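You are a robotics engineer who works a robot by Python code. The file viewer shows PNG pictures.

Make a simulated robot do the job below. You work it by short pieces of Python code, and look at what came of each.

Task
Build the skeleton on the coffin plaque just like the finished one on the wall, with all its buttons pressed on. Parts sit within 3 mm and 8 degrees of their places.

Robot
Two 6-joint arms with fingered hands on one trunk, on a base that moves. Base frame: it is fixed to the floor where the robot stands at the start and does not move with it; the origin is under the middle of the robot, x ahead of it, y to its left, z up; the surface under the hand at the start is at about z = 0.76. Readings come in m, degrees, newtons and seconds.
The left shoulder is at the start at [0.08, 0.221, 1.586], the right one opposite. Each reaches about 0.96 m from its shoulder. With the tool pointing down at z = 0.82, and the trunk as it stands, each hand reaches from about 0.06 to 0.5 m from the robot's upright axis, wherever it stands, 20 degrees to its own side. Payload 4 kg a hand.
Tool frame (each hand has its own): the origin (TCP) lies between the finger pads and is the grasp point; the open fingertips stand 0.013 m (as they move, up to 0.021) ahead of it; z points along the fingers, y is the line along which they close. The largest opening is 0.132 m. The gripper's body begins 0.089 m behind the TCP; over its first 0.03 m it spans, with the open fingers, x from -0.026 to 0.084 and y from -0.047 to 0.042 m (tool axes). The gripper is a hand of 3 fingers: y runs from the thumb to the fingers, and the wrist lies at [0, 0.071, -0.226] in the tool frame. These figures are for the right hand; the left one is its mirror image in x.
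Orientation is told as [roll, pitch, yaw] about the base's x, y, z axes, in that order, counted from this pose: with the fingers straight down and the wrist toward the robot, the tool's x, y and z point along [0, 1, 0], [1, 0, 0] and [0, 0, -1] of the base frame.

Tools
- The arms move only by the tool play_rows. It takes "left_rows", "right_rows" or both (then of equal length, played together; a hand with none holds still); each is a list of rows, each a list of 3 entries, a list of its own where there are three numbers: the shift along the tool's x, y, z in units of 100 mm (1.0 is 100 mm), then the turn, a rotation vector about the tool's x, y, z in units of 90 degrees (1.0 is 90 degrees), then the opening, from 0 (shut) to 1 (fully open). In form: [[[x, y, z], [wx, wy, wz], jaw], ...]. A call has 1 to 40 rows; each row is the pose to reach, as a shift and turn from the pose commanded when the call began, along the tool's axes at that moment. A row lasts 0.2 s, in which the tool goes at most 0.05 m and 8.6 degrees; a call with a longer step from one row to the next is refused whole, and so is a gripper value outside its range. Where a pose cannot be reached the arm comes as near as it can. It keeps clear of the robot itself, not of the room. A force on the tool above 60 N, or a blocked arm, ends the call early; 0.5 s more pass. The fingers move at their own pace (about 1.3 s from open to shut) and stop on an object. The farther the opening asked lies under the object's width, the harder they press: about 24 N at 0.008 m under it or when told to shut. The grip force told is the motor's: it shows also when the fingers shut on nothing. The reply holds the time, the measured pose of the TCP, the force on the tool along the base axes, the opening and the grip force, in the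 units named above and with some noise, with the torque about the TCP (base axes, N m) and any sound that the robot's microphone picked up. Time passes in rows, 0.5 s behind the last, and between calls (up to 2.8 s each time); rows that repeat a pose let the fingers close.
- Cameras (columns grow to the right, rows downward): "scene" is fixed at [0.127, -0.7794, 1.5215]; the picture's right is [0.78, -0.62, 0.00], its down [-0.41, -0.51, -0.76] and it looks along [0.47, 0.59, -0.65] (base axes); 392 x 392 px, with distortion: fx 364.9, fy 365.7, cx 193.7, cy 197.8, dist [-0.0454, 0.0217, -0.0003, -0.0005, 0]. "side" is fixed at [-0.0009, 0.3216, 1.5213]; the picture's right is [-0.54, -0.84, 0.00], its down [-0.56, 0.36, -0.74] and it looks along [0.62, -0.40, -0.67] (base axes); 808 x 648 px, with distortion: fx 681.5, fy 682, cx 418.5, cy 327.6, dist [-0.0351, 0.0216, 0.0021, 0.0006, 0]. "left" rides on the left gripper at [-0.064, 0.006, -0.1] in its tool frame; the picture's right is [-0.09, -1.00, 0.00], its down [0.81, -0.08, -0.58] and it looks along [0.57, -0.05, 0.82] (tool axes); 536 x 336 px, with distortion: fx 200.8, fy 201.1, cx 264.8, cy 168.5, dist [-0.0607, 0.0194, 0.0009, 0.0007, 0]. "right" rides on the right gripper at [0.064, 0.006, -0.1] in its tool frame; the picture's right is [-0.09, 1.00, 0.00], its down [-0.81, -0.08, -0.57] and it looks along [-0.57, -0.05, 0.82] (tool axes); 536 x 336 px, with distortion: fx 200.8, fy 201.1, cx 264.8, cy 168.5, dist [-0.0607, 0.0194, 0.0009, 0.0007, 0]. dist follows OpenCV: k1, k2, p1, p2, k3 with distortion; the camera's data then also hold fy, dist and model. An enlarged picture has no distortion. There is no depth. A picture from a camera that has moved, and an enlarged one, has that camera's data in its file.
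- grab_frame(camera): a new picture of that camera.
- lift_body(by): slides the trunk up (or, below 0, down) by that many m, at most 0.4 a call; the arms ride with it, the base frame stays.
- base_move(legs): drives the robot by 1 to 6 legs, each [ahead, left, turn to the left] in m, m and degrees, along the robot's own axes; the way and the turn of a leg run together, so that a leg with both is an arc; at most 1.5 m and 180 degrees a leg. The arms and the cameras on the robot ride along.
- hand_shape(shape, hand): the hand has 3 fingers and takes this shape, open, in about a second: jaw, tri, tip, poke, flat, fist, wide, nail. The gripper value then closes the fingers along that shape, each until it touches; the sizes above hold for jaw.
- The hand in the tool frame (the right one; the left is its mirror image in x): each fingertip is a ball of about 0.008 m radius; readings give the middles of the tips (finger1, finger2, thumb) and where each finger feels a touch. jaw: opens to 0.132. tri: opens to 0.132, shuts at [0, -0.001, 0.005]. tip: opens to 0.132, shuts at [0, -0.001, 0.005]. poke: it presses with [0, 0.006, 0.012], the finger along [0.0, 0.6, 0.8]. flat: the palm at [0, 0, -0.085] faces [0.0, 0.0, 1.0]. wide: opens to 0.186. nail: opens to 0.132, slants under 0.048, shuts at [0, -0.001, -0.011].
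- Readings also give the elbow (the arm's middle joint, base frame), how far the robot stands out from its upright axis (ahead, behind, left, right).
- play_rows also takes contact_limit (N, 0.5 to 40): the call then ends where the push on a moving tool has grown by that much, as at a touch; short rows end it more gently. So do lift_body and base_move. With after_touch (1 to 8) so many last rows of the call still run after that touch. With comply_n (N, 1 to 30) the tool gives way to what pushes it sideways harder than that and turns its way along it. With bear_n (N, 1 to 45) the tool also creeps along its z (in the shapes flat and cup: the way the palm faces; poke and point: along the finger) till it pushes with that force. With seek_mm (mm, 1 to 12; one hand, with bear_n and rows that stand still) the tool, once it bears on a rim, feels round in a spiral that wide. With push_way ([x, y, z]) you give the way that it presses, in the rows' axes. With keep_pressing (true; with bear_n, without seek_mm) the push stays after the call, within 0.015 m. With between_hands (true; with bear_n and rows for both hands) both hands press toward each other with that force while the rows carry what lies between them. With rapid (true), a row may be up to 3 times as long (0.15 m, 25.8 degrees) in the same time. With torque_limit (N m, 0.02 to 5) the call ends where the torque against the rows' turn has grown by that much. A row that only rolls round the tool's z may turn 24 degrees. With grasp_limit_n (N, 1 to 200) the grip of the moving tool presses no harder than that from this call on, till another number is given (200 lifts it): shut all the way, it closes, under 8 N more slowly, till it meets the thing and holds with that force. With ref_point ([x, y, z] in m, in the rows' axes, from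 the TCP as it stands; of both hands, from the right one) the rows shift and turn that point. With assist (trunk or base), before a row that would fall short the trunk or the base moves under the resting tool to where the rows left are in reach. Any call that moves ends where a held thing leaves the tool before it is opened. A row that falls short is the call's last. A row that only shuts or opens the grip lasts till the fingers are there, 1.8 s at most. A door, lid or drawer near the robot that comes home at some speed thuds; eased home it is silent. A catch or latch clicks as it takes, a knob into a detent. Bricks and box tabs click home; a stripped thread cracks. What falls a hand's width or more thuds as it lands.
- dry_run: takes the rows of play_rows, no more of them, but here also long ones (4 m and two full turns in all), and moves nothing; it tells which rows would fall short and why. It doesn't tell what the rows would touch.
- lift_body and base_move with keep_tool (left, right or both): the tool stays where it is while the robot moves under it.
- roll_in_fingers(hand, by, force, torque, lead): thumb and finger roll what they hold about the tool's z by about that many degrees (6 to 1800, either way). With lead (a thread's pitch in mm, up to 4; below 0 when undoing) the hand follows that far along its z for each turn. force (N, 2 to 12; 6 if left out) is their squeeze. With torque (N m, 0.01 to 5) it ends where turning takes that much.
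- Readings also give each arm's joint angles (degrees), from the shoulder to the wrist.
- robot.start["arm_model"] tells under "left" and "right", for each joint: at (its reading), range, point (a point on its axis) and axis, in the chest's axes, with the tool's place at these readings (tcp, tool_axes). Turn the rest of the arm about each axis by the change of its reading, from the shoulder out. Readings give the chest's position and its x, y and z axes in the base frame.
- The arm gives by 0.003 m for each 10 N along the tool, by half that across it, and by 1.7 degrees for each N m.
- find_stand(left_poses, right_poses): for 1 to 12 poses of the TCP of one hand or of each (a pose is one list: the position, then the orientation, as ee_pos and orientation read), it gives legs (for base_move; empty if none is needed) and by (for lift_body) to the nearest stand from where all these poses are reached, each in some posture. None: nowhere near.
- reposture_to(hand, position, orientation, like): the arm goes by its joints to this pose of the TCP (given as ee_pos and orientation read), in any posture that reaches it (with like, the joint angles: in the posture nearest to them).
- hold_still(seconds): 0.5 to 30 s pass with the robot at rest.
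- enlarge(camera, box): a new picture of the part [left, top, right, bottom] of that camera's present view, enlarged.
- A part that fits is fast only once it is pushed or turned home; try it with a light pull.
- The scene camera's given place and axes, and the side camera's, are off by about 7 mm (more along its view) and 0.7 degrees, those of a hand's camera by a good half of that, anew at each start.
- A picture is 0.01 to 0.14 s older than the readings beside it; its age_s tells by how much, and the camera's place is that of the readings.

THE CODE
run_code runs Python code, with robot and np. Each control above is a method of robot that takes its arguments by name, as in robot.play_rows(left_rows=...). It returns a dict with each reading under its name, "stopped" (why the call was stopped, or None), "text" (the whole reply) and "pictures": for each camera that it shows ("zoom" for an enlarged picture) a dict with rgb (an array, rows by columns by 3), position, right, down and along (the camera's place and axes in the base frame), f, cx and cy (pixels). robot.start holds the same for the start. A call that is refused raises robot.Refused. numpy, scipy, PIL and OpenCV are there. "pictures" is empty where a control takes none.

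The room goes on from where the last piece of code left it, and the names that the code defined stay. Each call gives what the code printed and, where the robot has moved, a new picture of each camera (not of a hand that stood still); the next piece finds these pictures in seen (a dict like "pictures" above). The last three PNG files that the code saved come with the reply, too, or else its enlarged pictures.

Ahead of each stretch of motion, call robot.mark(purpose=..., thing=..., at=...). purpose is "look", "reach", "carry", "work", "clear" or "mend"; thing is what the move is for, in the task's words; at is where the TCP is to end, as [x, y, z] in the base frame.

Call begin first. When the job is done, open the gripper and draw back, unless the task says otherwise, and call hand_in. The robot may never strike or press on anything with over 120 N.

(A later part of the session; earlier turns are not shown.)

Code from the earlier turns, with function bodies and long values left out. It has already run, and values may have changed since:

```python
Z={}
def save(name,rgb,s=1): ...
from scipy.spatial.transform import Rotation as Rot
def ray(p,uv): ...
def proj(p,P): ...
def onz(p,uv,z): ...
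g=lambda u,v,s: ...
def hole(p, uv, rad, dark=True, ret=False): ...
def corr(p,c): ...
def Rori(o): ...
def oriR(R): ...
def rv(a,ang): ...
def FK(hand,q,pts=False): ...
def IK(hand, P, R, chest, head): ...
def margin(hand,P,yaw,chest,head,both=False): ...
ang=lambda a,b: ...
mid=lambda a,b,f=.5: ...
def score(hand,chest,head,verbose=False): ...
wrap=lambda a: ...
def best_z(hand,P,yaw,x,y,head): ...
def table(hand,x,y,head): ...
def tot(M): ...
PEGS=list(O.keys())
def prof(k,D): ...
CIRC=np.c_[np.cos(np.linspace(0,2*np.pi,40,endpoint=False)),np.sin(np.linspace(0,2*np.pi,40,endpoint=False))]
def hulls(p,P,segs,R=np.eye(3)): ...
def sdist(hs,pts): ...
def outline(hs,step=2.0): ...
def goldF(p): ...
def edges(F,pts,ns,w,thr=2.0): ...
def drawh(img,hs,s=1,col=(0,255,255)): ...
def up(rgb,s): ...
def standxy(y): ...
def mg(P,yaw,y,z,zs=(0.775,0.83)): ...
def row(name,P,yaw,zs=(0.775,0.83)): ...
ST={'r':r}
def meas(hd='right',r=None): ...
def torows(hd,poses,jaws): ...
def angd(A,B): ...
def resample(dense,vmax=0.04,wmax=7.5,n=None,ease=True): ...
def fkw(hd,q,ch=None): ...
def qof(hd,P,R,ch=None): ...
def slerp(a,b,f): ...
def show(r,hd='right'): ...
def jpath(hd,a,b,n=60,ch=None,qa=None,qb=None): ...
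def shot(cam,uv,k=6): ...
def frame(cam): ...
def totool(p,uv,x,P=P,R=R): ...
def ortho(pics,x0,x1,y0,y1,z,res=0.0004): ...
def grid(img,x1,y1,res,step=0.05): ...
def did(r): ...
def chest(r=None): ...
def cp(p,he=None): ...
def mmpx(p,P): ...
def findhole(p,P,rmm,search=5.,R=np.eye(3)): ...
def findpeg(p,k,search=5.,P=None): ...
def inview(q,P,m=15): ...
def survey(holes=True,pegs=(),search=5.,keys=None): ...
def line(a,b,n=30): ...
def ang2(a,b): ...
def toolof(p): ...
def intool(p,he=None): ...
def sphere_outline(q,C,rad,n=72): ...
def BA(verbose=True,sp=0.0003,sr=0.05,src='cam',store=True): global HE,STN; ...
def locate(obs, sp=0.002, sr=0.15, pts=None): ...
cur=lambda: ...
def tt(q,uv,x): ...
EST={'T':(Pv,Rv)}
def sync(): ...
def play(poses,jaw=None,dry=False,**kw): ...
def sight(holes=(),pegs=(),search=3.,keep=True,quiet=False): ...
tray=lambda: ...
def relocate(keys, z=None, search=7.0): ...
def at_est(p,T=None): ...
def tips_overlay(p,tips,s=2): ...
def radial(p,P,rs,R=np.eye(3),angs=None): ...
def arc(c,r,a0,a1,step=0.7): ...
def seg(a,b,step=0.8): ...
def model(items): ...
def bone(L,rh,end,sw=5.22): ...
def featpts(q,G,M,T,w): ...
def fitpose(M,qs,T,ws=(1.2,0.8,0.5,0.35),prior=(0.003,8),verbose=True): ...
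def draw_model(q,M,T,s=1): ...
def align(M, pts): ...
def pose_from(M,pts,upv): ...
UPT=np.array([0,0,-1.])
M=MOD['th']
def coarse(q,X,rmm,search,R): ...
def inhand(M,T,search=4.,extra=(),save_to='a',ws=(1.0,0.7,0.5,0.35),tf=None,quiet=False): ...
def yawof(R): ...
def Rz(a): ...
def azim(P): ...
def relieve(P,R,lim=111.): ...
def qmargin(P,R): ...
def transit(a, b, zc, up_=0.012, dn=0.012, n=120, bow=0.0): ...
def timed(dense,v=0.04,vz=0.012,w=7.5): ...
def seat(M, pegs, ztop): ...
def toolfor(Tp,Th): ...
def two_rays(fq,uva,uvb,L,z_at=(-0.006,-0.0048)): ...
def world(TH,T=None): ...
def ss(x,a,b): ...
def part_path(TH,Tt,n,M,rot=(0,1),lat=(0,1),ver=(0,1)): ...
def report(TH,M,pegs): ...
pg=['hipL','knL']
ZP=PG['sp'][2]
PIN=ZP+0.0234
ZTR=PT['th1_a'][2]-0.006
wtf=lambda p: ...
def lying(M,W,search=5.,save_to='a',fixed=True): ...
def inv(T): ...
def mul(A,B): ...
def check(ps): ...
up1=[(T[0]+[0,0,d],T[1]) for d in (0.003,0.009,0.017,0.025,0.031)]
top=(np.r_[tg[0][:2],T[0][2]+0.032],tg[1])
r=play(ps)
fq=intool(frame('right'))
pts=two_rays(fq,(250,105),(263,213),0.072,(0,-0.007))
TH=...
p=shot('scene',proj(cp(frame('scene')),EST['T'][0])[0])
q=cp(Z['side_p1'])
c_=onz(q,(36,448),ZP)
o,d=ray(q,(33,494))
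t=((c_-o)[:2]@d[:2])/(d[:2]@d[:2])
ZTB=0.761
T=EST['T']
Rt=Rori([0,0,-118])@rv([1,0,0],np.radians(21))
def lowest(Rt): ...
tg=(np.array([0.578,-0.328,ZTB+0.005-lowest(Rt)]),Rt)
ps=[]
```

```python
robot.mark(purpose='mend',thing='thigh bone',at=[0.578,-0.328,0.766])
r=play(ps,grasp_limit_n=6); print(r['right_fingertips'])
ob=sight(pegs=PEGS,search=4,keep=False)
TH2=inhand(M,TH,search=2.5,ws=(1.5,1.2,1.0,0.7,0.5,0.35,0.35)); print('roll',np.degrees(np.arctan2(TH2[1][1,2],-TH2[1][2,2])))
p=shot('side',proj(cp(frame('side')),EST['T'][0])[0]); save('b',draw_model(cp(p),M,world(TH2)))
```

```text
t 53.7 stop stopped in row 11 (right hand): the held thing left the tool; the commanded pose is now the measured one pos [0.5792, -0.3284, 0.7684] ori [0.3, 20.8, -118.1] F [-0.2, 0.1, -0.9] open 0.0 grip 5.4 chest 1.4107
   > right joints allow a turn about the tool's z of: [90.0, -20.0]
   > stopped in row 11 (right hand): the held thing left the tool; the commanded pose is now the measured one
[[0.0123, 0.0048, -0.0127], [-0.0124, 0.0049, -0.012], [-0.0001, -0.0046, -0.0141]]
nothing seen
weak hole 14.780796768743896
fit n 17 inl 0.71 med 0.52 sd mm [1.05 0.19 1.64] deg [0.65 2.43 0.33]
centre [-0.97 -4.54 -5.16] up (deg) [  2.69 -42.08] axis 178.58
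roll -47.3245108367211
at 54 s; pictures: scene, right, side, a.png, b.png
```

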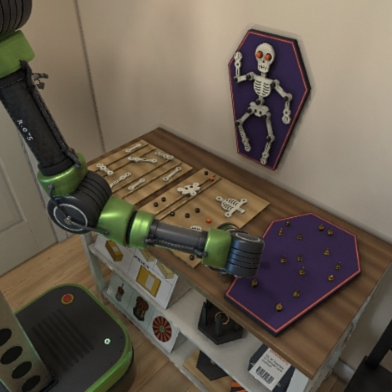

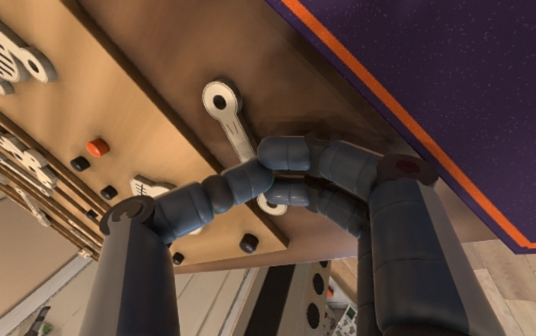

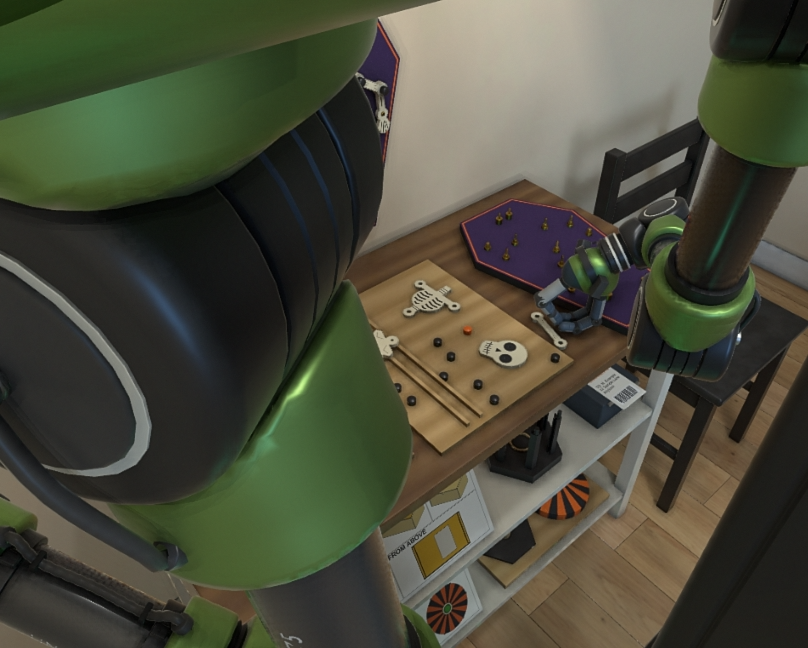

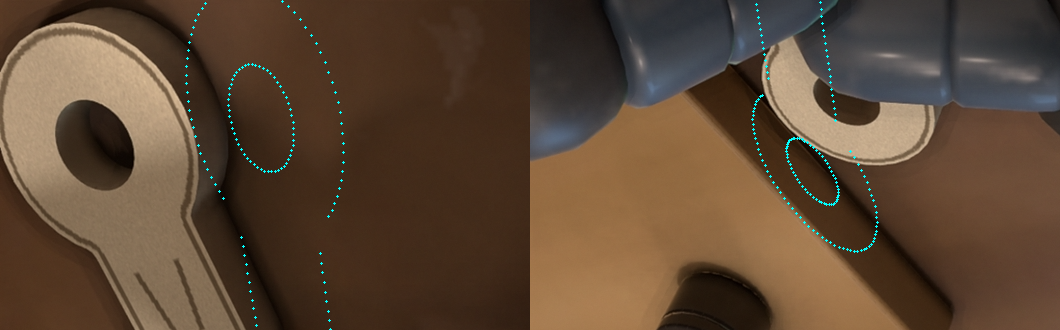

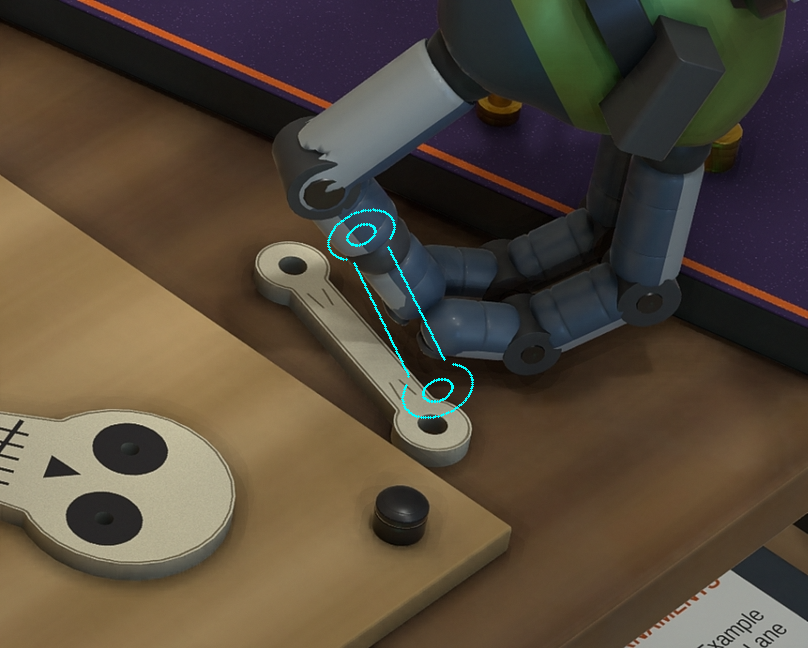

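```python
q=cp(p); pts=[onz(q,(293,265),ZTB+.006),onz(q,(432,424),ZTB+.006)]
W=fitpose(M,[q],pose_from(M,pts,np.array([0,0,1.])),prior=(0.001,2)); W=(np.r_[pts[0][:2],ZTB+.006],Rz(ang2(*pts))); print(pts,ang2(*pts))
e0,e1=onz(q,(2,177),ZTR),onz(q,(510,527),ZTR); ed=(e1-e0)/np.linalg.norm(e1-e0); print('edge',e0,e1,[round(np.cross(ed,x-e0)[2]*1000,1) for x in pts])
Gc=W[0]+W[1]@[0.036,0,0]; tg=(np.r_[Gc[:2],0.785],Rori([0,0,ang2(*pts)+90]))
ps=resample(line(EST['T'],tg),n=6); ps=[(P+[0,0,0.008*np.sin(np.pi*(i+1)/6)],R) for i,(P,R) in enumerate(ps)]; check(ps)
robot.mark(purpose='mend',thing='thigh bone',at=[round(Gc[0],3),round(Gc[1],3),0.76])
r=play(ps,0.021)
ob=sight(pegs=PEGS,search=5,keep=False)
W=lying(M,W)
pp=wtf(shot('right',(230,130),2)); im=ortho([pp],0.52,0.64,-0.36,-0.26,ZTR,0.0002); save('b',grid(im,0.64,-0.26,0.0002,0.01))
```

```text
fit n 366 inl 1.0 med 0.06 sd mm [0.47 0.51 0.61] deg [0.14 0.06 0.05]
[array([ 0.6164, -0.3204,  0.767 ]), array([ 0.5453, -0.3093,  0.767 ])] 171.17186061017424
edge [ 0.6901 -0.273   0.769 ] [ 0.5028 -0.2984  0.769 ] [np.float64(37.0), np.float64(16.6)]
rows 6 margin 6.5 end 6.8 max tilt 18.5 | every row is in reach
t 55.5 stop None pos [0.582, -0.3153, 0.7861] ori [0.0, -0.1, -98.7] F [-0.5, -0.7, 1.1] open 0.0209 grip 0.1 chest 1.4107
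   > right joints allow a turn about the tool's z of: [100.0, -10.0]
seen ['anL'] pose [ 0.5815 -0.3147  0.7863] [ -0.08   0.02 -98.76] vs est [0.67 0.17 1.32] err px 0.0
fit n 292 inl 0.95 med 0.19 sd mm [0.02 0.01 0.06] deg [0.18 0.06 0.01]
centre [ 581.63 -316.12  765.65] up (deg) [-0.07  0.12] axis 171.37
at 56 s; pictures: scene, right, side, a.png, b.png
```

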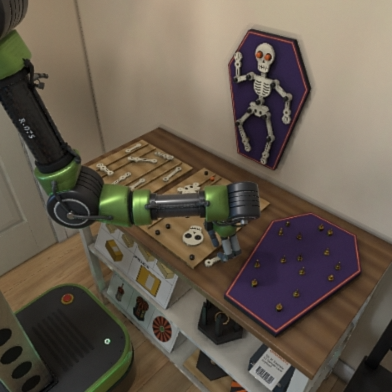

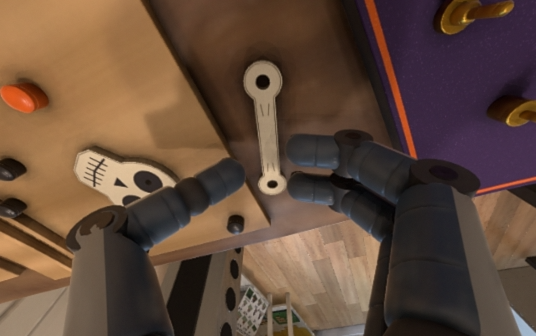

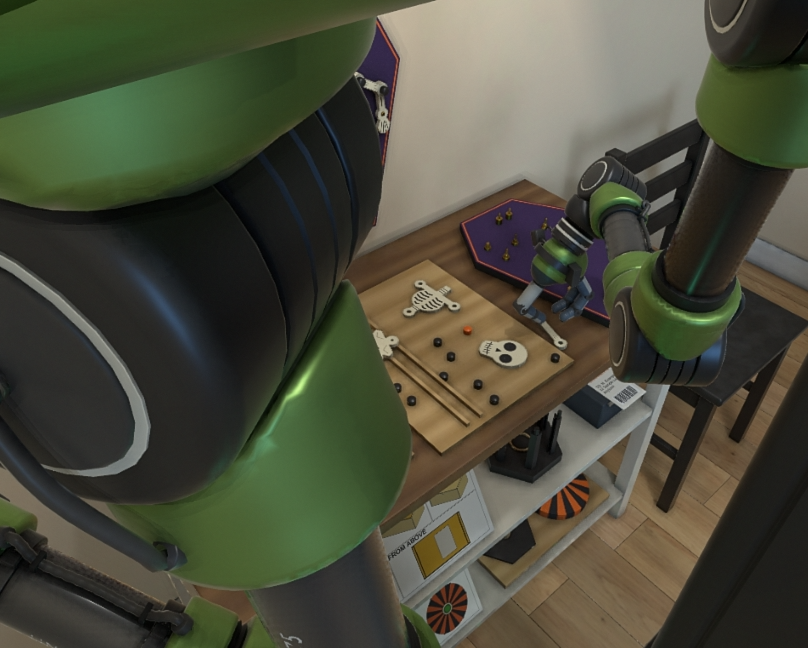

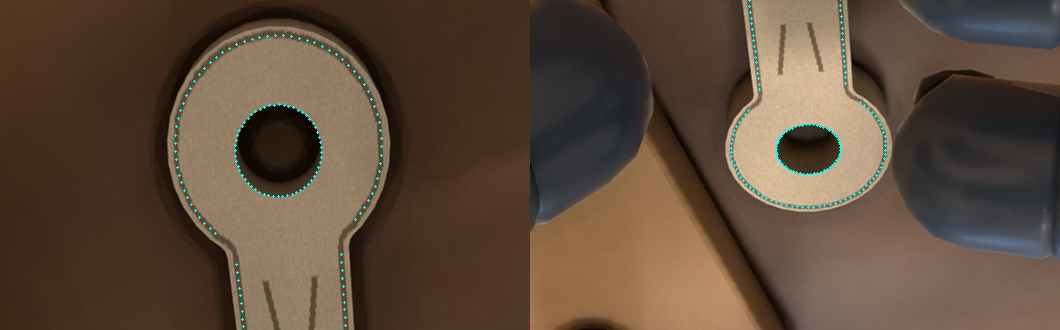

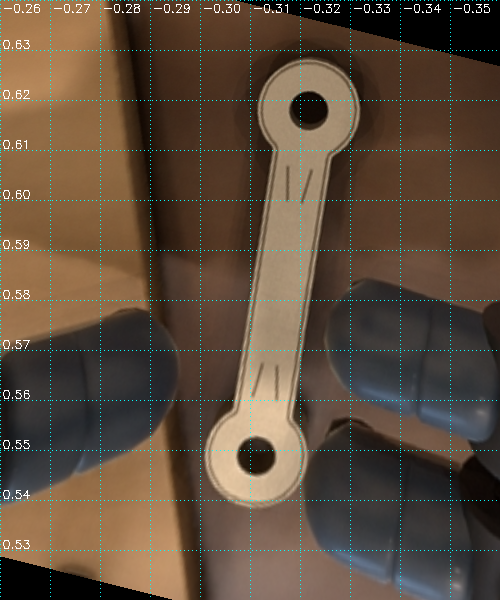

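```python
ZTB=W[0][2]-0.006
Rg=Rori([0,0,ang2([0,0],W[1][:,0])+90]); Gc=W[0]+W[1]@[0.036,0,0]+Rg[:,1]*0.0007; T=EST['T']
zs=[0.021,0.016,0.011,0.006,0.003]+list(np.arange(0.001,-0.0045,-0.0008))
ps=[(np.r_[Gc[:2]+(T[0]-Gc)[:2]*max(0,1-(i+1)/2),ZTB+z],Rg) for i,z in enumerate(zs)]
r=play(ps,[0.0175]*len(ps),contact_limit=2.5); print(r['right_fingertips'])
T=EST['T']
r=play([T,T],[0,0],grasp_limit_n=5,bear_n=3); print(r['right_fingertips'])
TH=inhand(M,mul(inv(EST['T']),W),search=4,save_to=None)
T=EST['T']
r=play([(T[0]+[0,0,0.009],T[1])]); print(r['right_fingertips'])
TH=inhand(M,(TH[0]+[0,0,.002],TH[1]),search=3)
p=shot('side',proj(cp(frame('side')),EST['T'][0])[0]); save('b',p['rgb'][180:500,230:600],2.8)
```

```text
t 58.2 stop stopped in row 11 (right hand): the force on the tool changed by as much as was asked; the commanded pose now lies on the row's line, as far along as the tool got pos [0.5822, -0.3176, 0.7584] ori [0.0, 0.0, -98.7] F [1.1, -1.2, 0.8] open 0.0169 grip 0.1 chest 1.4107
   > right_touch: [-, -, [-0.0019, -0.0272, -0.0104]]
   > right joints allow a turn about the tool's z of: [100.0, -20.0]
   > stopped in row 11 (right hand): the force on the tool changed by as much as was asked; the commanded pose now lies on the row's line, as far along as the tool got
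[[0.0122, 0.0162, -0.0111], [-0.012, 0.0167, -0.011], [0.0005, -0.0172, -0.0123]]
t 59.6 stop None pos [0.5833, -0.3173, 0.7594] ori [0.1, 0.0, -98.7] F [-0.2, 1.4, 5.2] open 0.006 grip 4.4 chest 1.4108
   > left_mean force: [0.05, -0.26, 0.15]
   > right_mean force: [-0.37, 0.34, 3.7]
   > right_touch: [[0.0111, 0.0057, -0.004], [-0.0121, 0.0055, -0.0039], [0.0016, -0.0072, -0.0047]]
   > right joints allow a turn about the tool's z of: [100.0, -20.0]
[[0.0119, 0.0095, -0.0111], [-0.0123, 0.0108, -0.0107], [-0.0006, -0.0111, -0.0148]]
fit n 264 inl 0.92 med 0.22 sd mm [0.02 0.01 0.04] deg [0.13 0.04 0.01]
centre [-0.01 -1.54 -6.22] up (deg) [-0.07 -0.29] axis 179.7
t 60.5 stop None pos [0.5814, -0.317, 0.7683] ori [0.0, -0.1, -98.8] F [-0.9, 0.2, 0.4] open 0.0049 grip 5.1 chest 1.4109
   > right_touch: [[0.0117, 0.0041, -0.0038], [-0.0123, 0.0041, -0.0037], [-0.0005, -0.0073, -0.0034]]
   > right joints allow a turn about the tool's z of: [100.0, -10.0]
[[0.0119, 0.0095, -0.0111], [-0.0123, 0.0108, -0.0107], [-0.0001, -0.0101, -0.0131]]
fit n 263 inl 0.92 med 0.26 sd mm [0.02 0.01 0.04] deg [0.12 0.04 0.01]
centre [ 0.03 -2.27 -5.59] up (deg) [-0.34 -7.68] axis 179.86
at 60 s; pictures: scene, right, side, a.png, b.png
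```

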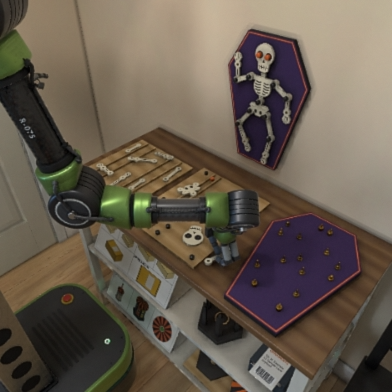

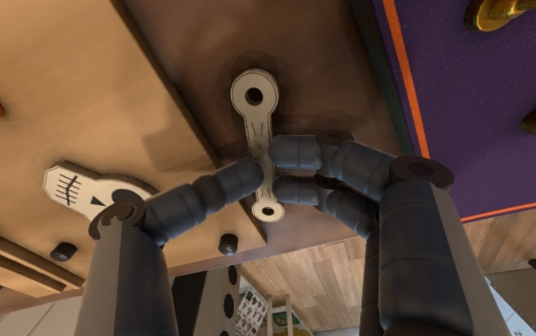

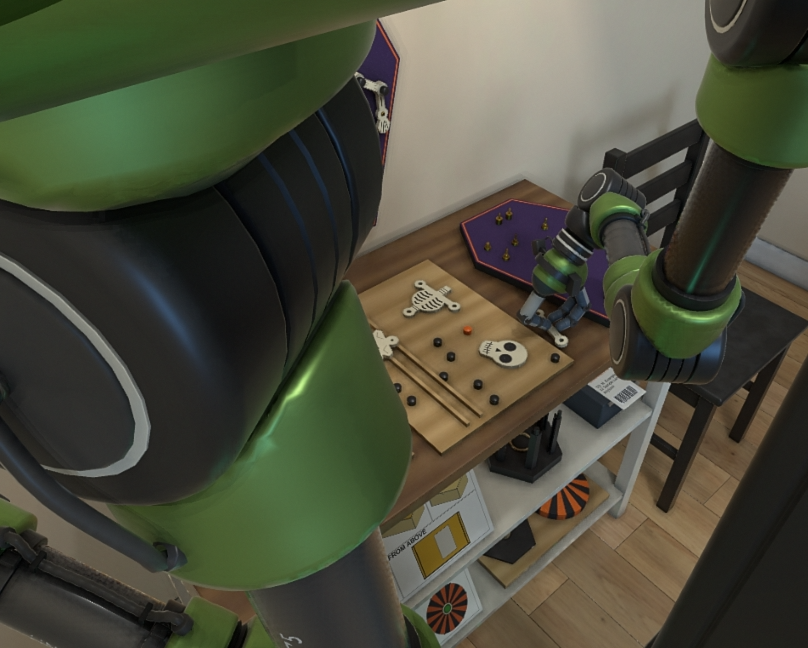

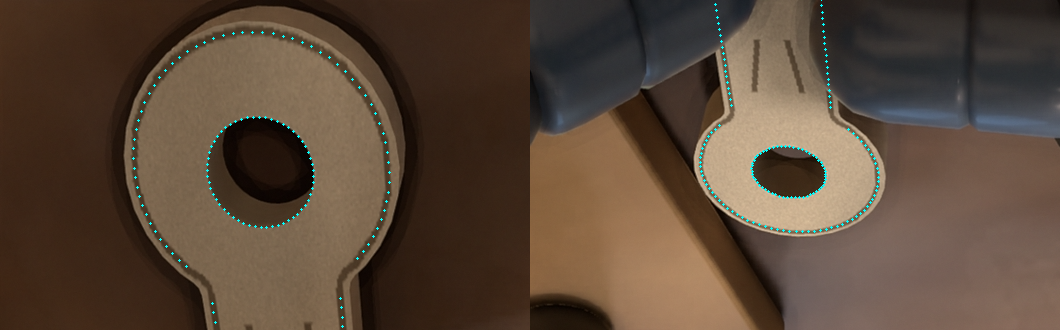

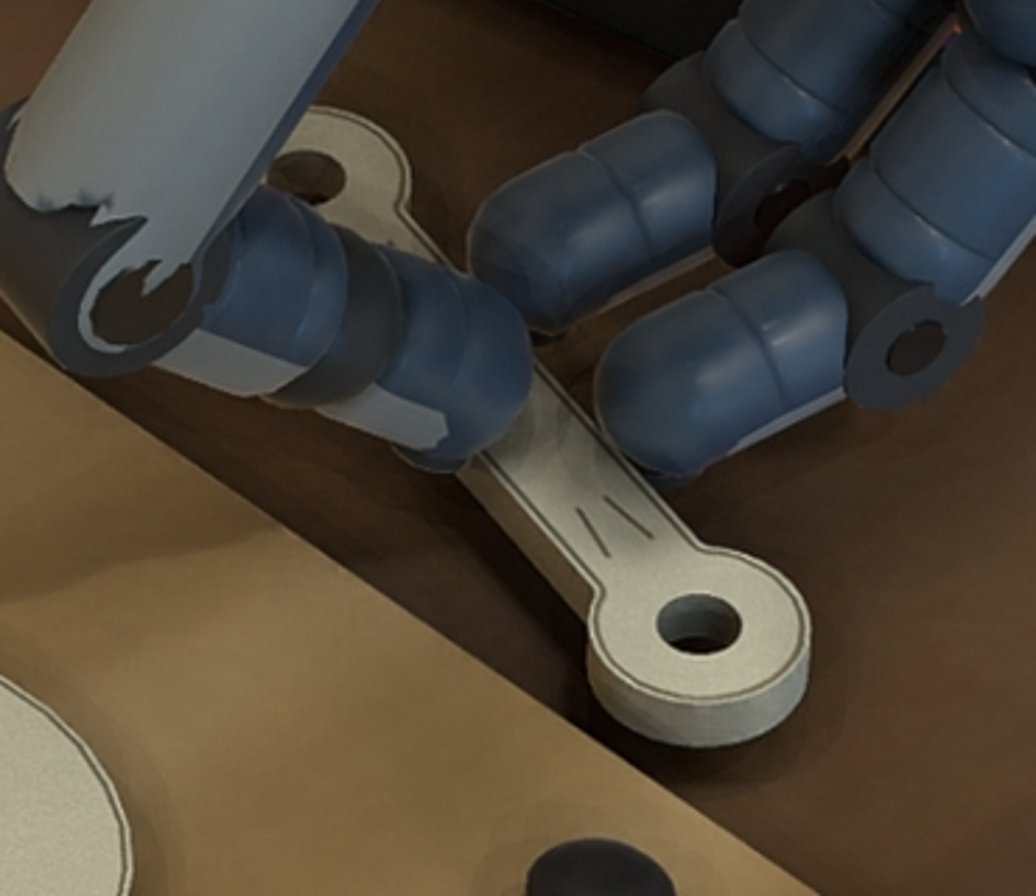

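```python
r=did(robot.hold_still(seconds=2)); show(r); print(r['right_fingertips'])
TH=inhand(M,TH,search=2)
```

```text
t 62.5 stop None pos [0.5816, -0.3167, 0.7685] ori [0.0, -0.1, -98.7] F [-0.3, -0.3, -0.3] open 0.0001 grip 4.9 chest 1.4109
   > left_mean force: [0.0, 0.05, -0.07]
   > right_mean force: [0.07, 0.04, -0.13]
[[0.0123, 0.0046, -0.0117], [-0.0125, 0.005, -0.0106], [0.0005, -0.0055, -0.0125]]
fit n 61 inl 0.43 med 1.33 sd mm [0.08 0.02 0.19] deg [0.55 0.23 0.04]
centre [ 2.35 -2.75 -6.15] up (deg) [  5.75 -13.75] axis 177.57
at 62 s; pictures: scene, right, side, a.png
```

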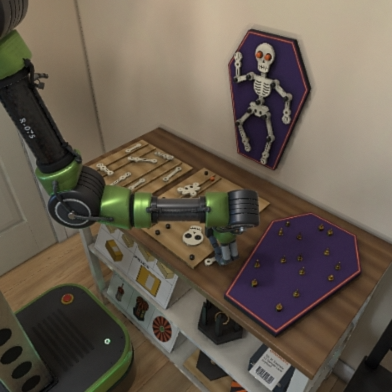

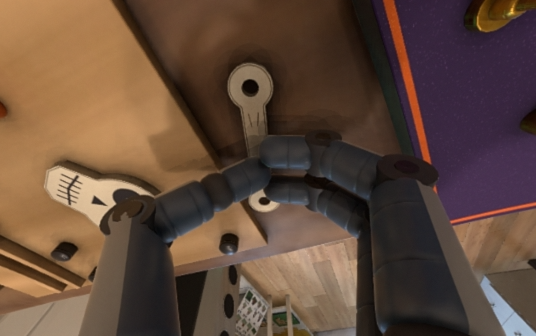

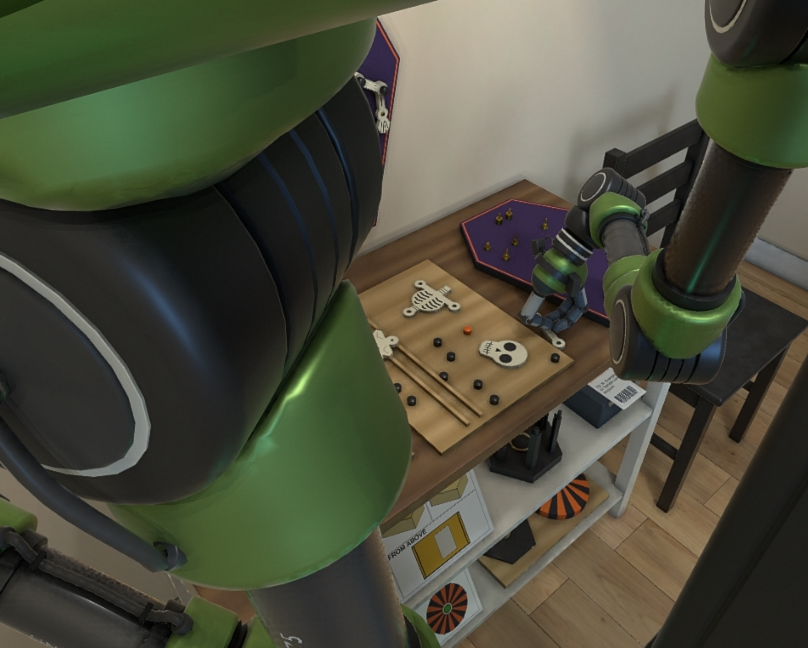

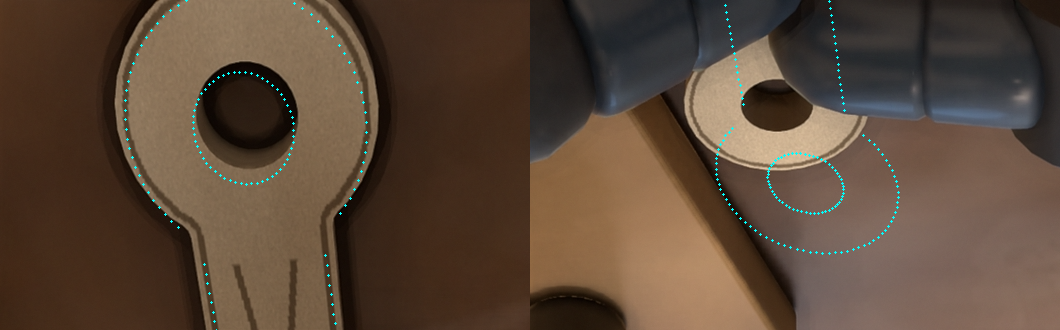

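```python
fq=wtf(frame('right')); pts=[onz(fq,(250,87),ZTB+.006),onz(fq,(262,199),ZTB+.006)]; print(np.linalg.norm(pts[0]-pts[1]))
W=lying(M,pose_from(M,pts,np.array([0,0,1.])),search=0)
Gc=W[0]+W[1]@[0.036,0,0]; print('to tray edge',np.cross(ed,Gc-e0)[2]*1000, 'vs tool',EST['T'][1].T@(Gc-EST['T'][0])*1000)
q=cp(Z['side_p1']); V1=onz(q,(36,448),ZP); q=cp(Z['side_p2']); V2=onz(q,(541,613),ZP); print(V1,V2)
u_=(V1-V2)/np.linalg.norm(V1-V2); n_=np.array([-u_[1],u_[0],0]); Pc=V2+u_*(0.575-V2[0])/u_[0]; print(Pc,n_,ang2([0,0],n_))
tilt=np.arcsin((ZP-ZTB)/0.0775); Rp=Rz(ang2([0,0],n_))@rv([0,1,0],tilt); Wlean=(Pc-Rp@[0.005,0,-0.006],Rp); print(np.degrees(tilt),Wlean[0],Wlean[0]+Rp@[0.0825,0,-0.006])
THn=(np.array([0.036,-0.002,-0.005]),np.diag([-1.,1,-1]))
tg=toolfor(Wlean,THn); print(tg[0],oriR(tg[1]),qmargin(*tg))
```

```text
0.07111708413803085
fit n 187 inl 0.88 med 0.35 sd mm [0.02 0.02 0.05] deg [0.29 0.05 0.03]
centre [ 585.59 -312.73  766.9 ] up (deg) [-0.1   1.96] axis 171.07
to tray edge 25.317600563794688 vs tool [ 2.2014 -4.3414  1.7249]
[ 0.7843 -0.3149  0.778 ] [ 0.5033 -0.4151  0.778 ]
[ 0.575  -0.3896  0.778 ] [-0.3361  0.9418  0.    ] 109.63662916888316
13.620012516685865 [ 0.5762 -0.3928  0.785 ] [ 0.5497 -0.3186  0.7597]
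[ 0.5629 -0.3616  0.7716] [  13.62      0.     -160.3634] 47.98033744982861
at 62 s; pictures: a.png
```

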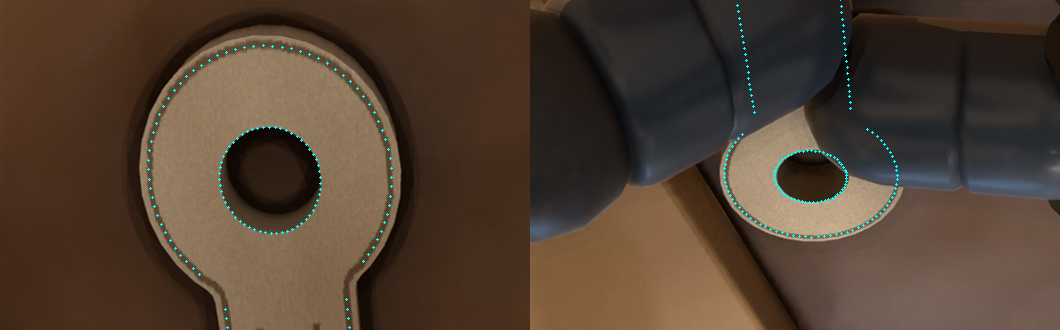

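```python
robot.mark(purpose='mend',thing='thigh bone',at=[0.563,-0.362,0.772])
Rg=Rori([0,0,ang2([0,0],W[1][:,0])+90]); Gp=Gc+Rg[:,1]*0.003; T=EST['T']
zs=[0.009,0.008,0.007,0.005,0.003]+list(np.arange(0.001,-0.0045,-0.0008))
ps=[(np.r_[Gp[:2]+(T[0]-Gp)[:2]*max(0,1-(i+1)/2),ZTB+z],Rg) for i,z in enumerate(zs)]
r=play(ps,[0.0175]*len(ps),contact_limit=2.5); print(r['right_fingertips'])
T=EST['T']
r=play([T,T],[0,0],grasp_limit_n=3.5,bear_n=3); print(r['right_fingertips'])
TH=inhand(M,(np.array([0.036,-0.002,-0.007]),np.diag([-1.,1,-1])),search=3)
```

```text
t 65.0 stop stopped in row 10 (right hand): the force on the tool changed by as much as was asked; the commanded pose now lies on the row's line, as far along as the tool got pos [0.5867, -0.317, 0.7598] ori [0.0, 0.0, -98.7] F [0.6, -1.3, 1.6] open 0.0171 grip 0.0 chest 1.4109
   > right_touch: [-, -, [-0.002, -0.0265, -0.009]]
   > right joints allow a turn about the tool's z of: [100.0, -20.0]
   > stopped in row 10 (right hand): the force on the tool changed by as much as was asked; the commanded pose now lies on the row's line, as far along as the tool got
[[0.0119, 0.0174, -0.0112], [-0.0125, 0.0163, -0.0099], [-0.0004, -0.0169, -0.0121]]
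t 66.3 stop None pos [0.5861, -0.3161, 0.7613] ori [0.1, -0.1, -98.7] F [-0.4, 0.0, 6.0] open 0.005 grip 3.8 chest 1.411
   > left_mean force: [0.03, 0.01, 0.2]
   > right_mean force: [0.45, -0.14, 3.14]
   > right_touch: [[0.0125, 0.0055, -0.0038], [-0.0114, 0.0054, -0.0045], [0.0001, -0.007, -0.0054]]
   > right joints allow a turn about the tool's z of: [100.0, -20.0]
[[0.0115, 0.0099, -0.0112], [-0.012, 0.0105, -0.0111], [0.0, -0.0097, -0.0131]]
fit n 267 inl 0.91 med 0.25 sd mm [0.02 0.01 0.04] deg [0.13 0.04 0.01]
centre [-1.73 -1.66 -5.81] up (deg) [-0.1  -0.28] axis -179.86
at 66 s; pictures: scene, right, side, a.png
```

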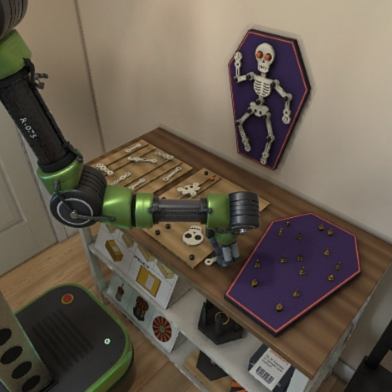

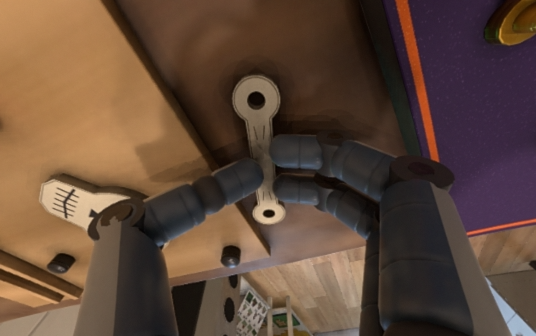

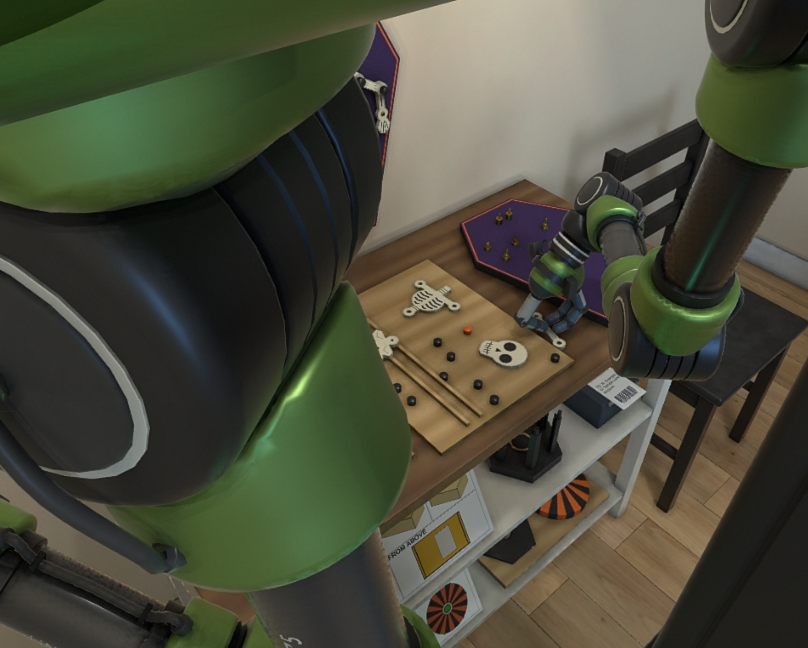

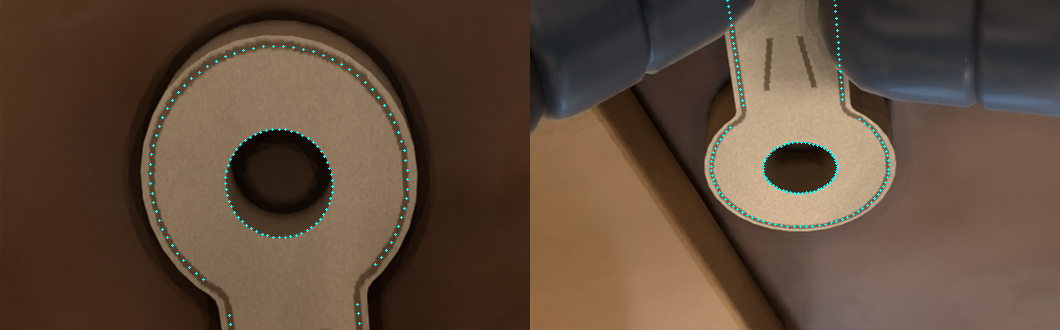

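```python
EST['T']=(np.r_[EST['T'][0][:2],ZTB-0.0008],EST['T'][1])
THn=(TH[0]+[0,0,0.0008],TH[1]); W0=world(TH); c=M['holes'].mean(0)-[0,0,.006]
c0=W0[0]+W0[1]@c; c1=Wlean[0]+Wlean[1]@c; a0,a1=ang2([0,0],W0[1][:,0]),ang2([0,0],n_); ps=[]
for f,hh,pt in zip([.05,.17,.30,.43,.56,.69,.82,.95,1.],[6,11,13.5,14.5,14.5,14.5,14.5,13.5,12],[0,3,6,9,11,12.5,13.6,13.6,13.6]):
    R=Rz(a0+(a1-a0)*f)@rv([0,1,0],np.radians(pt)); C=np.r_[(c0+(c1-c0)*f)[:2],ZTB+hh/1000]; ps.append(toolfor((C-R@c,R),THn))
print((c1[2]-ZTB)*1000,[round(angd(a[1],b[1]),1) for a,b in zip([EST['T']]+ps,ps)]); check(ps)
r=play(ps+[ps[-1]]*2,[0]*10+[0.02]); print(r['right_fingertips'])
ob=sight(pegs=PEGS,search=5,keep=False)
W=lying(M,Wlean,search=7)
p=shot('side',proj(cp(frame('side')),EST['T'][0])[0]); save('b',draw_model(cp(p),M,W))
```

```text
10.949893910696673 [np.float64(3.1), np.float64(8.0), np.float64(8.5), np.float64(8.5), np.float64(8.2), np.float64(8.1), np.float64(8.1), np.float64(8.0), np.float64(3.1)]
rows 9 margin 11.1 end 48.1 max tilt 13.5 | every row is in reach
t 69.3 stop None pos [0.5615, -0.3628, 0.7727] ori [13.6, 0.6, -160.2] F [-0.1, 0.0, 0.7] open 0.0191 grip 0.1 chest 1.4109
   > left_mean force: [-0.09, -0.07, -0.36]
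   > right_mean force: [0.12, -0.16, 0.0]
   > right joints allow a turn about the tool's z of: [40.0, -90.0]
[[0.012, 0.0174, -0.0101], [-0.0125, 0.0184, -0.0097], [-0.0002, -0.0179, -0.0119]]
seen ['knL'] pose [ 0.561  -0.362   0.7717] [  13.52    0.58 -160.22] vs est [-2.85  1.11 -1.32] err px 0.0
fit n 284 inl 0.92 med 0.21 sd mm [0.   0.01 0.04] deg [0.06 0.12 0.03]
centre [ 562.25 -359.    775.64] up (deg) [-4.26 12.3 ] axis 109.87
at 69 s; pictures: scene, right, side, a.png, b.png
```

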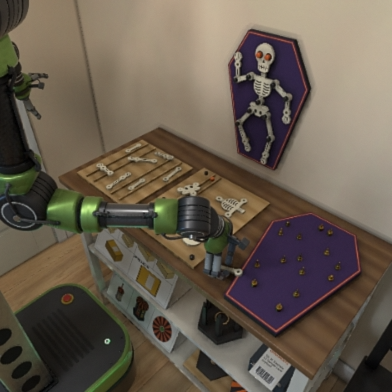

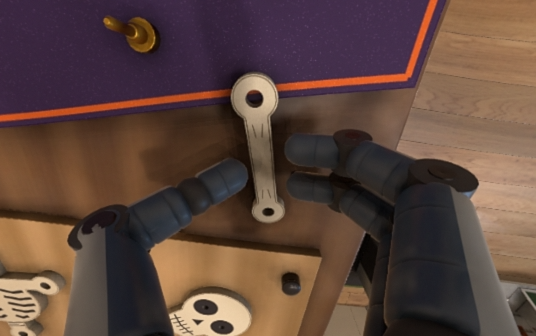

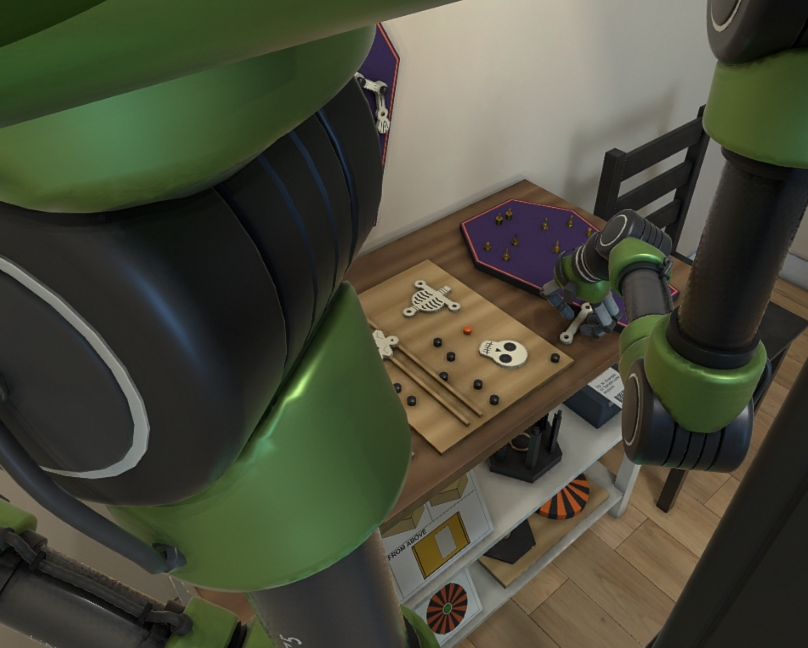

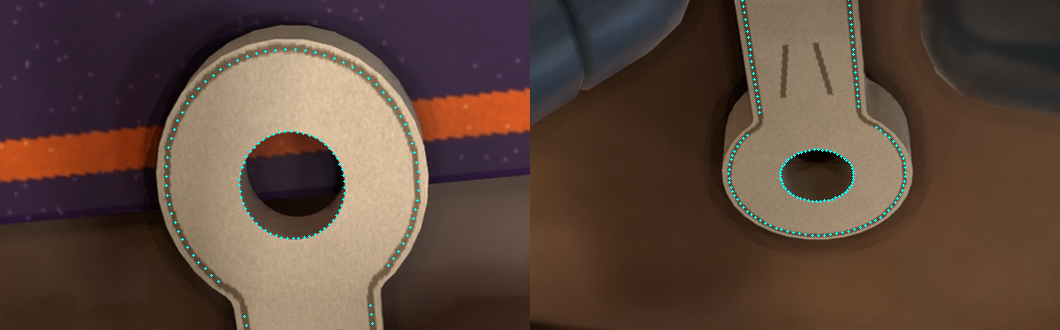

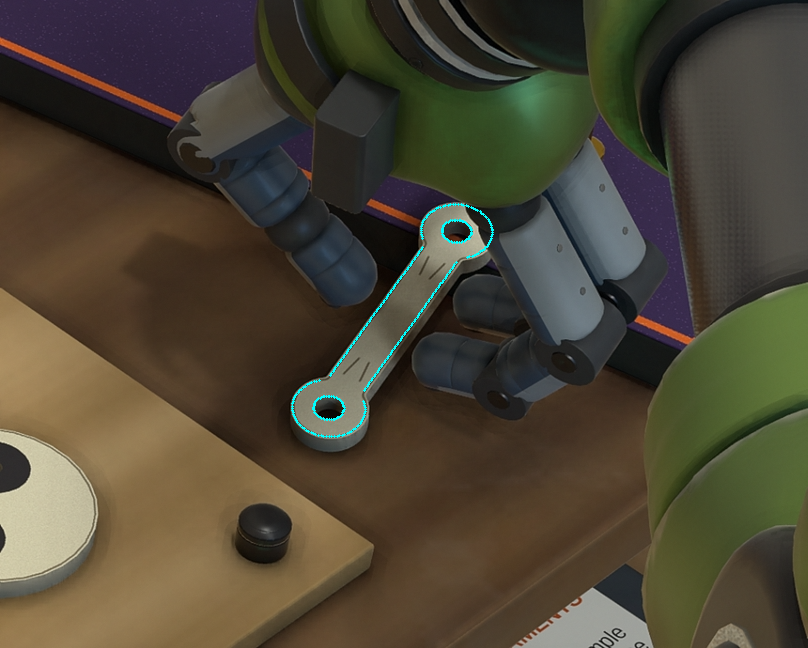

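```python
def grasp_in_tool(s,flip=False,depth=0.003,zc=-0.01175,roll=-4.,yc=-0.0005):
    # part pose in the tool for a pinch across the shank at s; hole A toward the camera unless flip
    R=rv([1,0,0],np.radians(roll))@(np.diag([1.,-1,-1]) if flip else np.diag([-1.,1,-1]))
    return np.array([0,yc,zc])-R@[s,0,-depth],R
THg=grasp_in_tool(0.0325); print(np.degrees(THg[1][:2,2]))
tg=toolfor(W,THg); T=EST['T']; print(tg[0],oriR(tg[1]),T[1].T@(tg[0]-T[0])*1000)
print('finger2 centre over table',(tg[0]+tg[1]@[-0.012,0.012,-0.0109])[2]-ZTB,'thumb',(tg[0]+tg[1]@[0,-0.012,-0.0126])[2]-ZTB)
robot.mark(purpose='reach',thing='thigh bone',at=tg[0].round(3).tolist())
r=play([slerp(T,tg,f) for f in (.25,.6,.9,1)])
TH=inhand(M,THg,search=4,save_to=None)
for c_ in r['right_fingertips']: print('ball in part',TH[1].T@(np.array(c_)-TH[0])*1000)
```

```text
[ 0.     -3.9968]
[ 0.5648 -0.3653  0.7621] [  13.1604    3.7301 -159.263 ] [ 1.9928 -2.3988 10.4575]
finger2 centre over table 0.009446435959122645 thumb 0.015385983414869742
t 70.5 stop None pos [0.5652, -0.3666, 0.762] ori [13.0, 3.2, -159.6] F [-0.1, 0.0, 0.3] open 0.0195 grip 0.1 chest 1.4109
   > right joints allow a turn about the tool's z of: [40.0, -110.0]
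fit n 284 inl 0.92 med 0.25 sd mm [0.02 0.01 0.04] deg [0.11 0.04 0.01]
centre [ -3.85  -1.24 -15.66] up (deg) [-0.04 -3.47] axis 179.71
ball in part [20.4455 18.9233 -7.1193]
ball in part [44.7472 19.2013 -7.1284]
ball in part [ 32.2613 -17.5722  -3.2993]
at 71 s; pictures: scene, right, side, 438_zoom.png, 439_zoom.png
```

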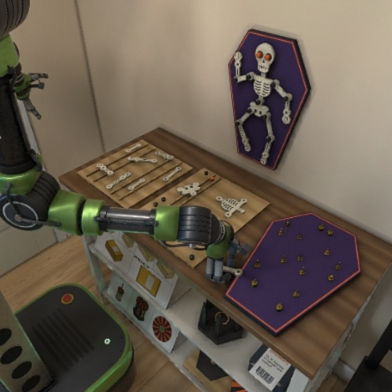

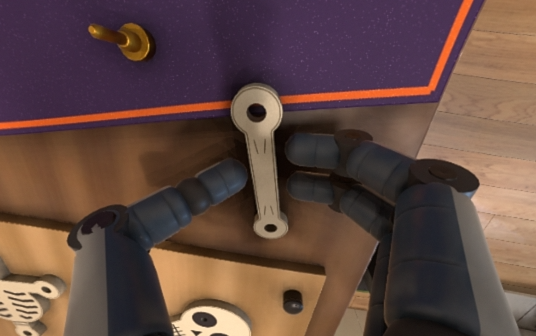

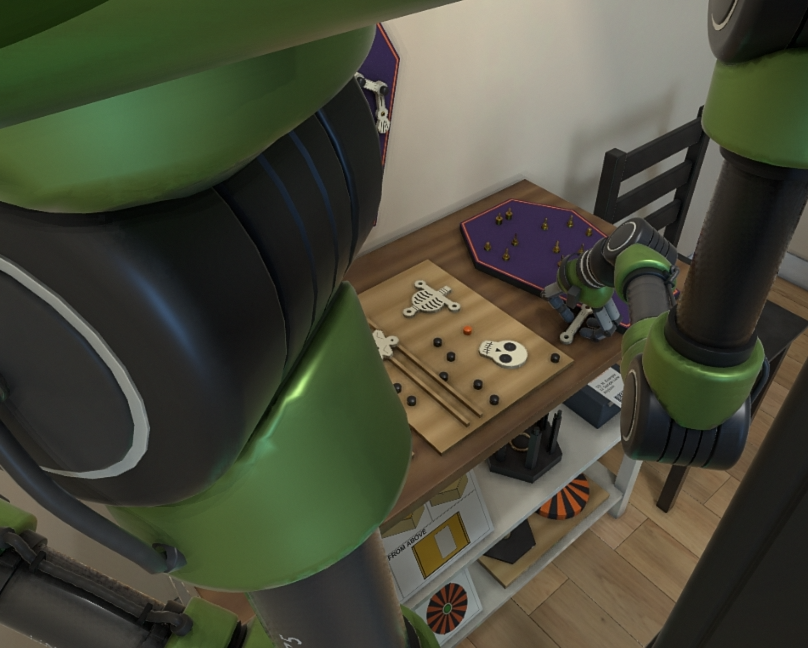

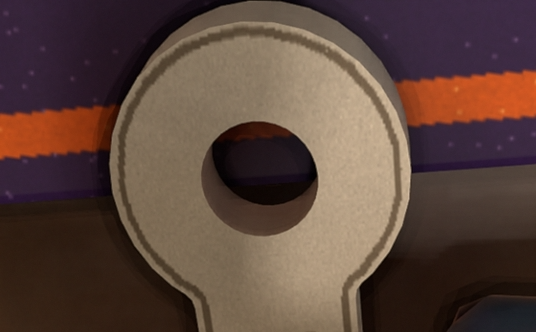

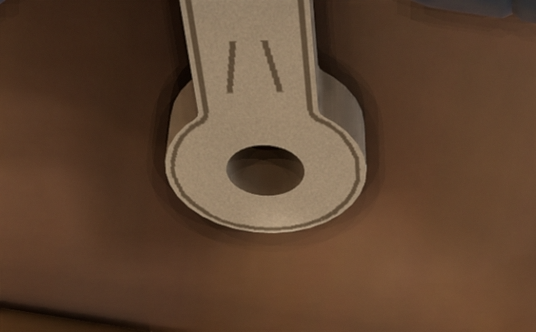

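```python
W=world(TH)
THg=grasp_in_tool(0.034,roll=4.); tg=toolfor(W,THg); T=EST['T']
print('finger2 centre over table',(tg[0]+tg[1]@[-0.012,0.012,-0.0109])[2]-ZTB,'thumb',(tg[0]+tg[1]@[0,-0.012,-0.0126])[2]-ZTB)
r=play([slerp(T,tg,.55),tg,tg,tg,tg],[0.02,0.02,0.02,0,0],grasp_limit_n=6); print(r['right_fingertips'])
def balls(TH):
    print('balls in part',np.round([TH[1].T@(np.array(c_)-TH[0])*1000 for c_ in ST['r']['right_fingertips']],1).tolist())
TH=inhand(M,THg,search=4,save_to=None); balls(TH)
T=EST['T']; robot.mark(purpose='carry',thing='thigh bone',at=[0.662,-0.42,0.778])
r=play([(T[0]+[0,0,d],T[1]) for d in (0.002,0.005,0.006,0.006,0.006,0.006)])
TH=inhand(M,TH,search=3); balls(TH)
```

```text
finger2 centre over table 0.011541503631021577 thumb 0.014416499217210887
t 72.7 stop None pos [0.5644, -0.3647, 0.7634] ori [13.2, -4.1, -161.0] F [-0.2, -0.8, -0.1] open 0.0089 grip 6.3 chest 1.4109
   > left_mean force: [0.0, -0.11, 0.13]
   > right_mean force: [-0.16, 0.12, 0.03]
   > right_touch: [[0.0122, 0.0055, -0.0118], [-0.0111, 0.0061, -0.0118], [0.0002, -0.0053, -0.0121]]
   > right joints allow a turn about the tool's z of: [40.0, -90.0]
[[0.0121, 0.012, -0.0113], [-0.0113, 0.0118, -0.0112], [0.0003, -0.013, -0.0121]]
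fit n 282 inl 0.9 med 0.25 sd mm [0.02 0.   0.04] deg [0.11 0.03 0.01]
centre [ -2.76  -0.23 -15.42] up (deg) [0.11 4.19] axis 179.99
balls in part [[21.1, 12.5, -3.2], [44.5, 12.3, -3.3], [32.9, -12.5, -4.2]]
t 74.0 stop None pos [0.5651, -0.3656, 0.7694] ori [13.2, -4.1, -161.0] F [-1.2, -0.3, 0.0] open 0.0087 grip 6.0 chest 1.4109
   > left_mean force: [0.16, -0.02, 0.29]
   > right_mean force: [0.03, -0.13, 0.29]
   > right_touch: [[0.012, 0.0053, -0.011], [-0.0122, 0.006, -0.011], [0.0001, -0.006, -0.0122]]
   > right joints allow a turn about the tool's z of: [40.0, -90.0]
fit n 281 inl 0.9 med 0.27 sd mm [0.02 0.   0.04] deg [0.12 0.03 0.01]
centre [ -2.77  -0.12 -15.25] up (deg) [0.1  5.11] axis 179.98
balls in part [[21.1, 12.4, -2.8], [44.5, 12.2, -3.0], [32.9, -12.6, -4.3]]
at 74 s; pictures: scene, right, side, a.png
```

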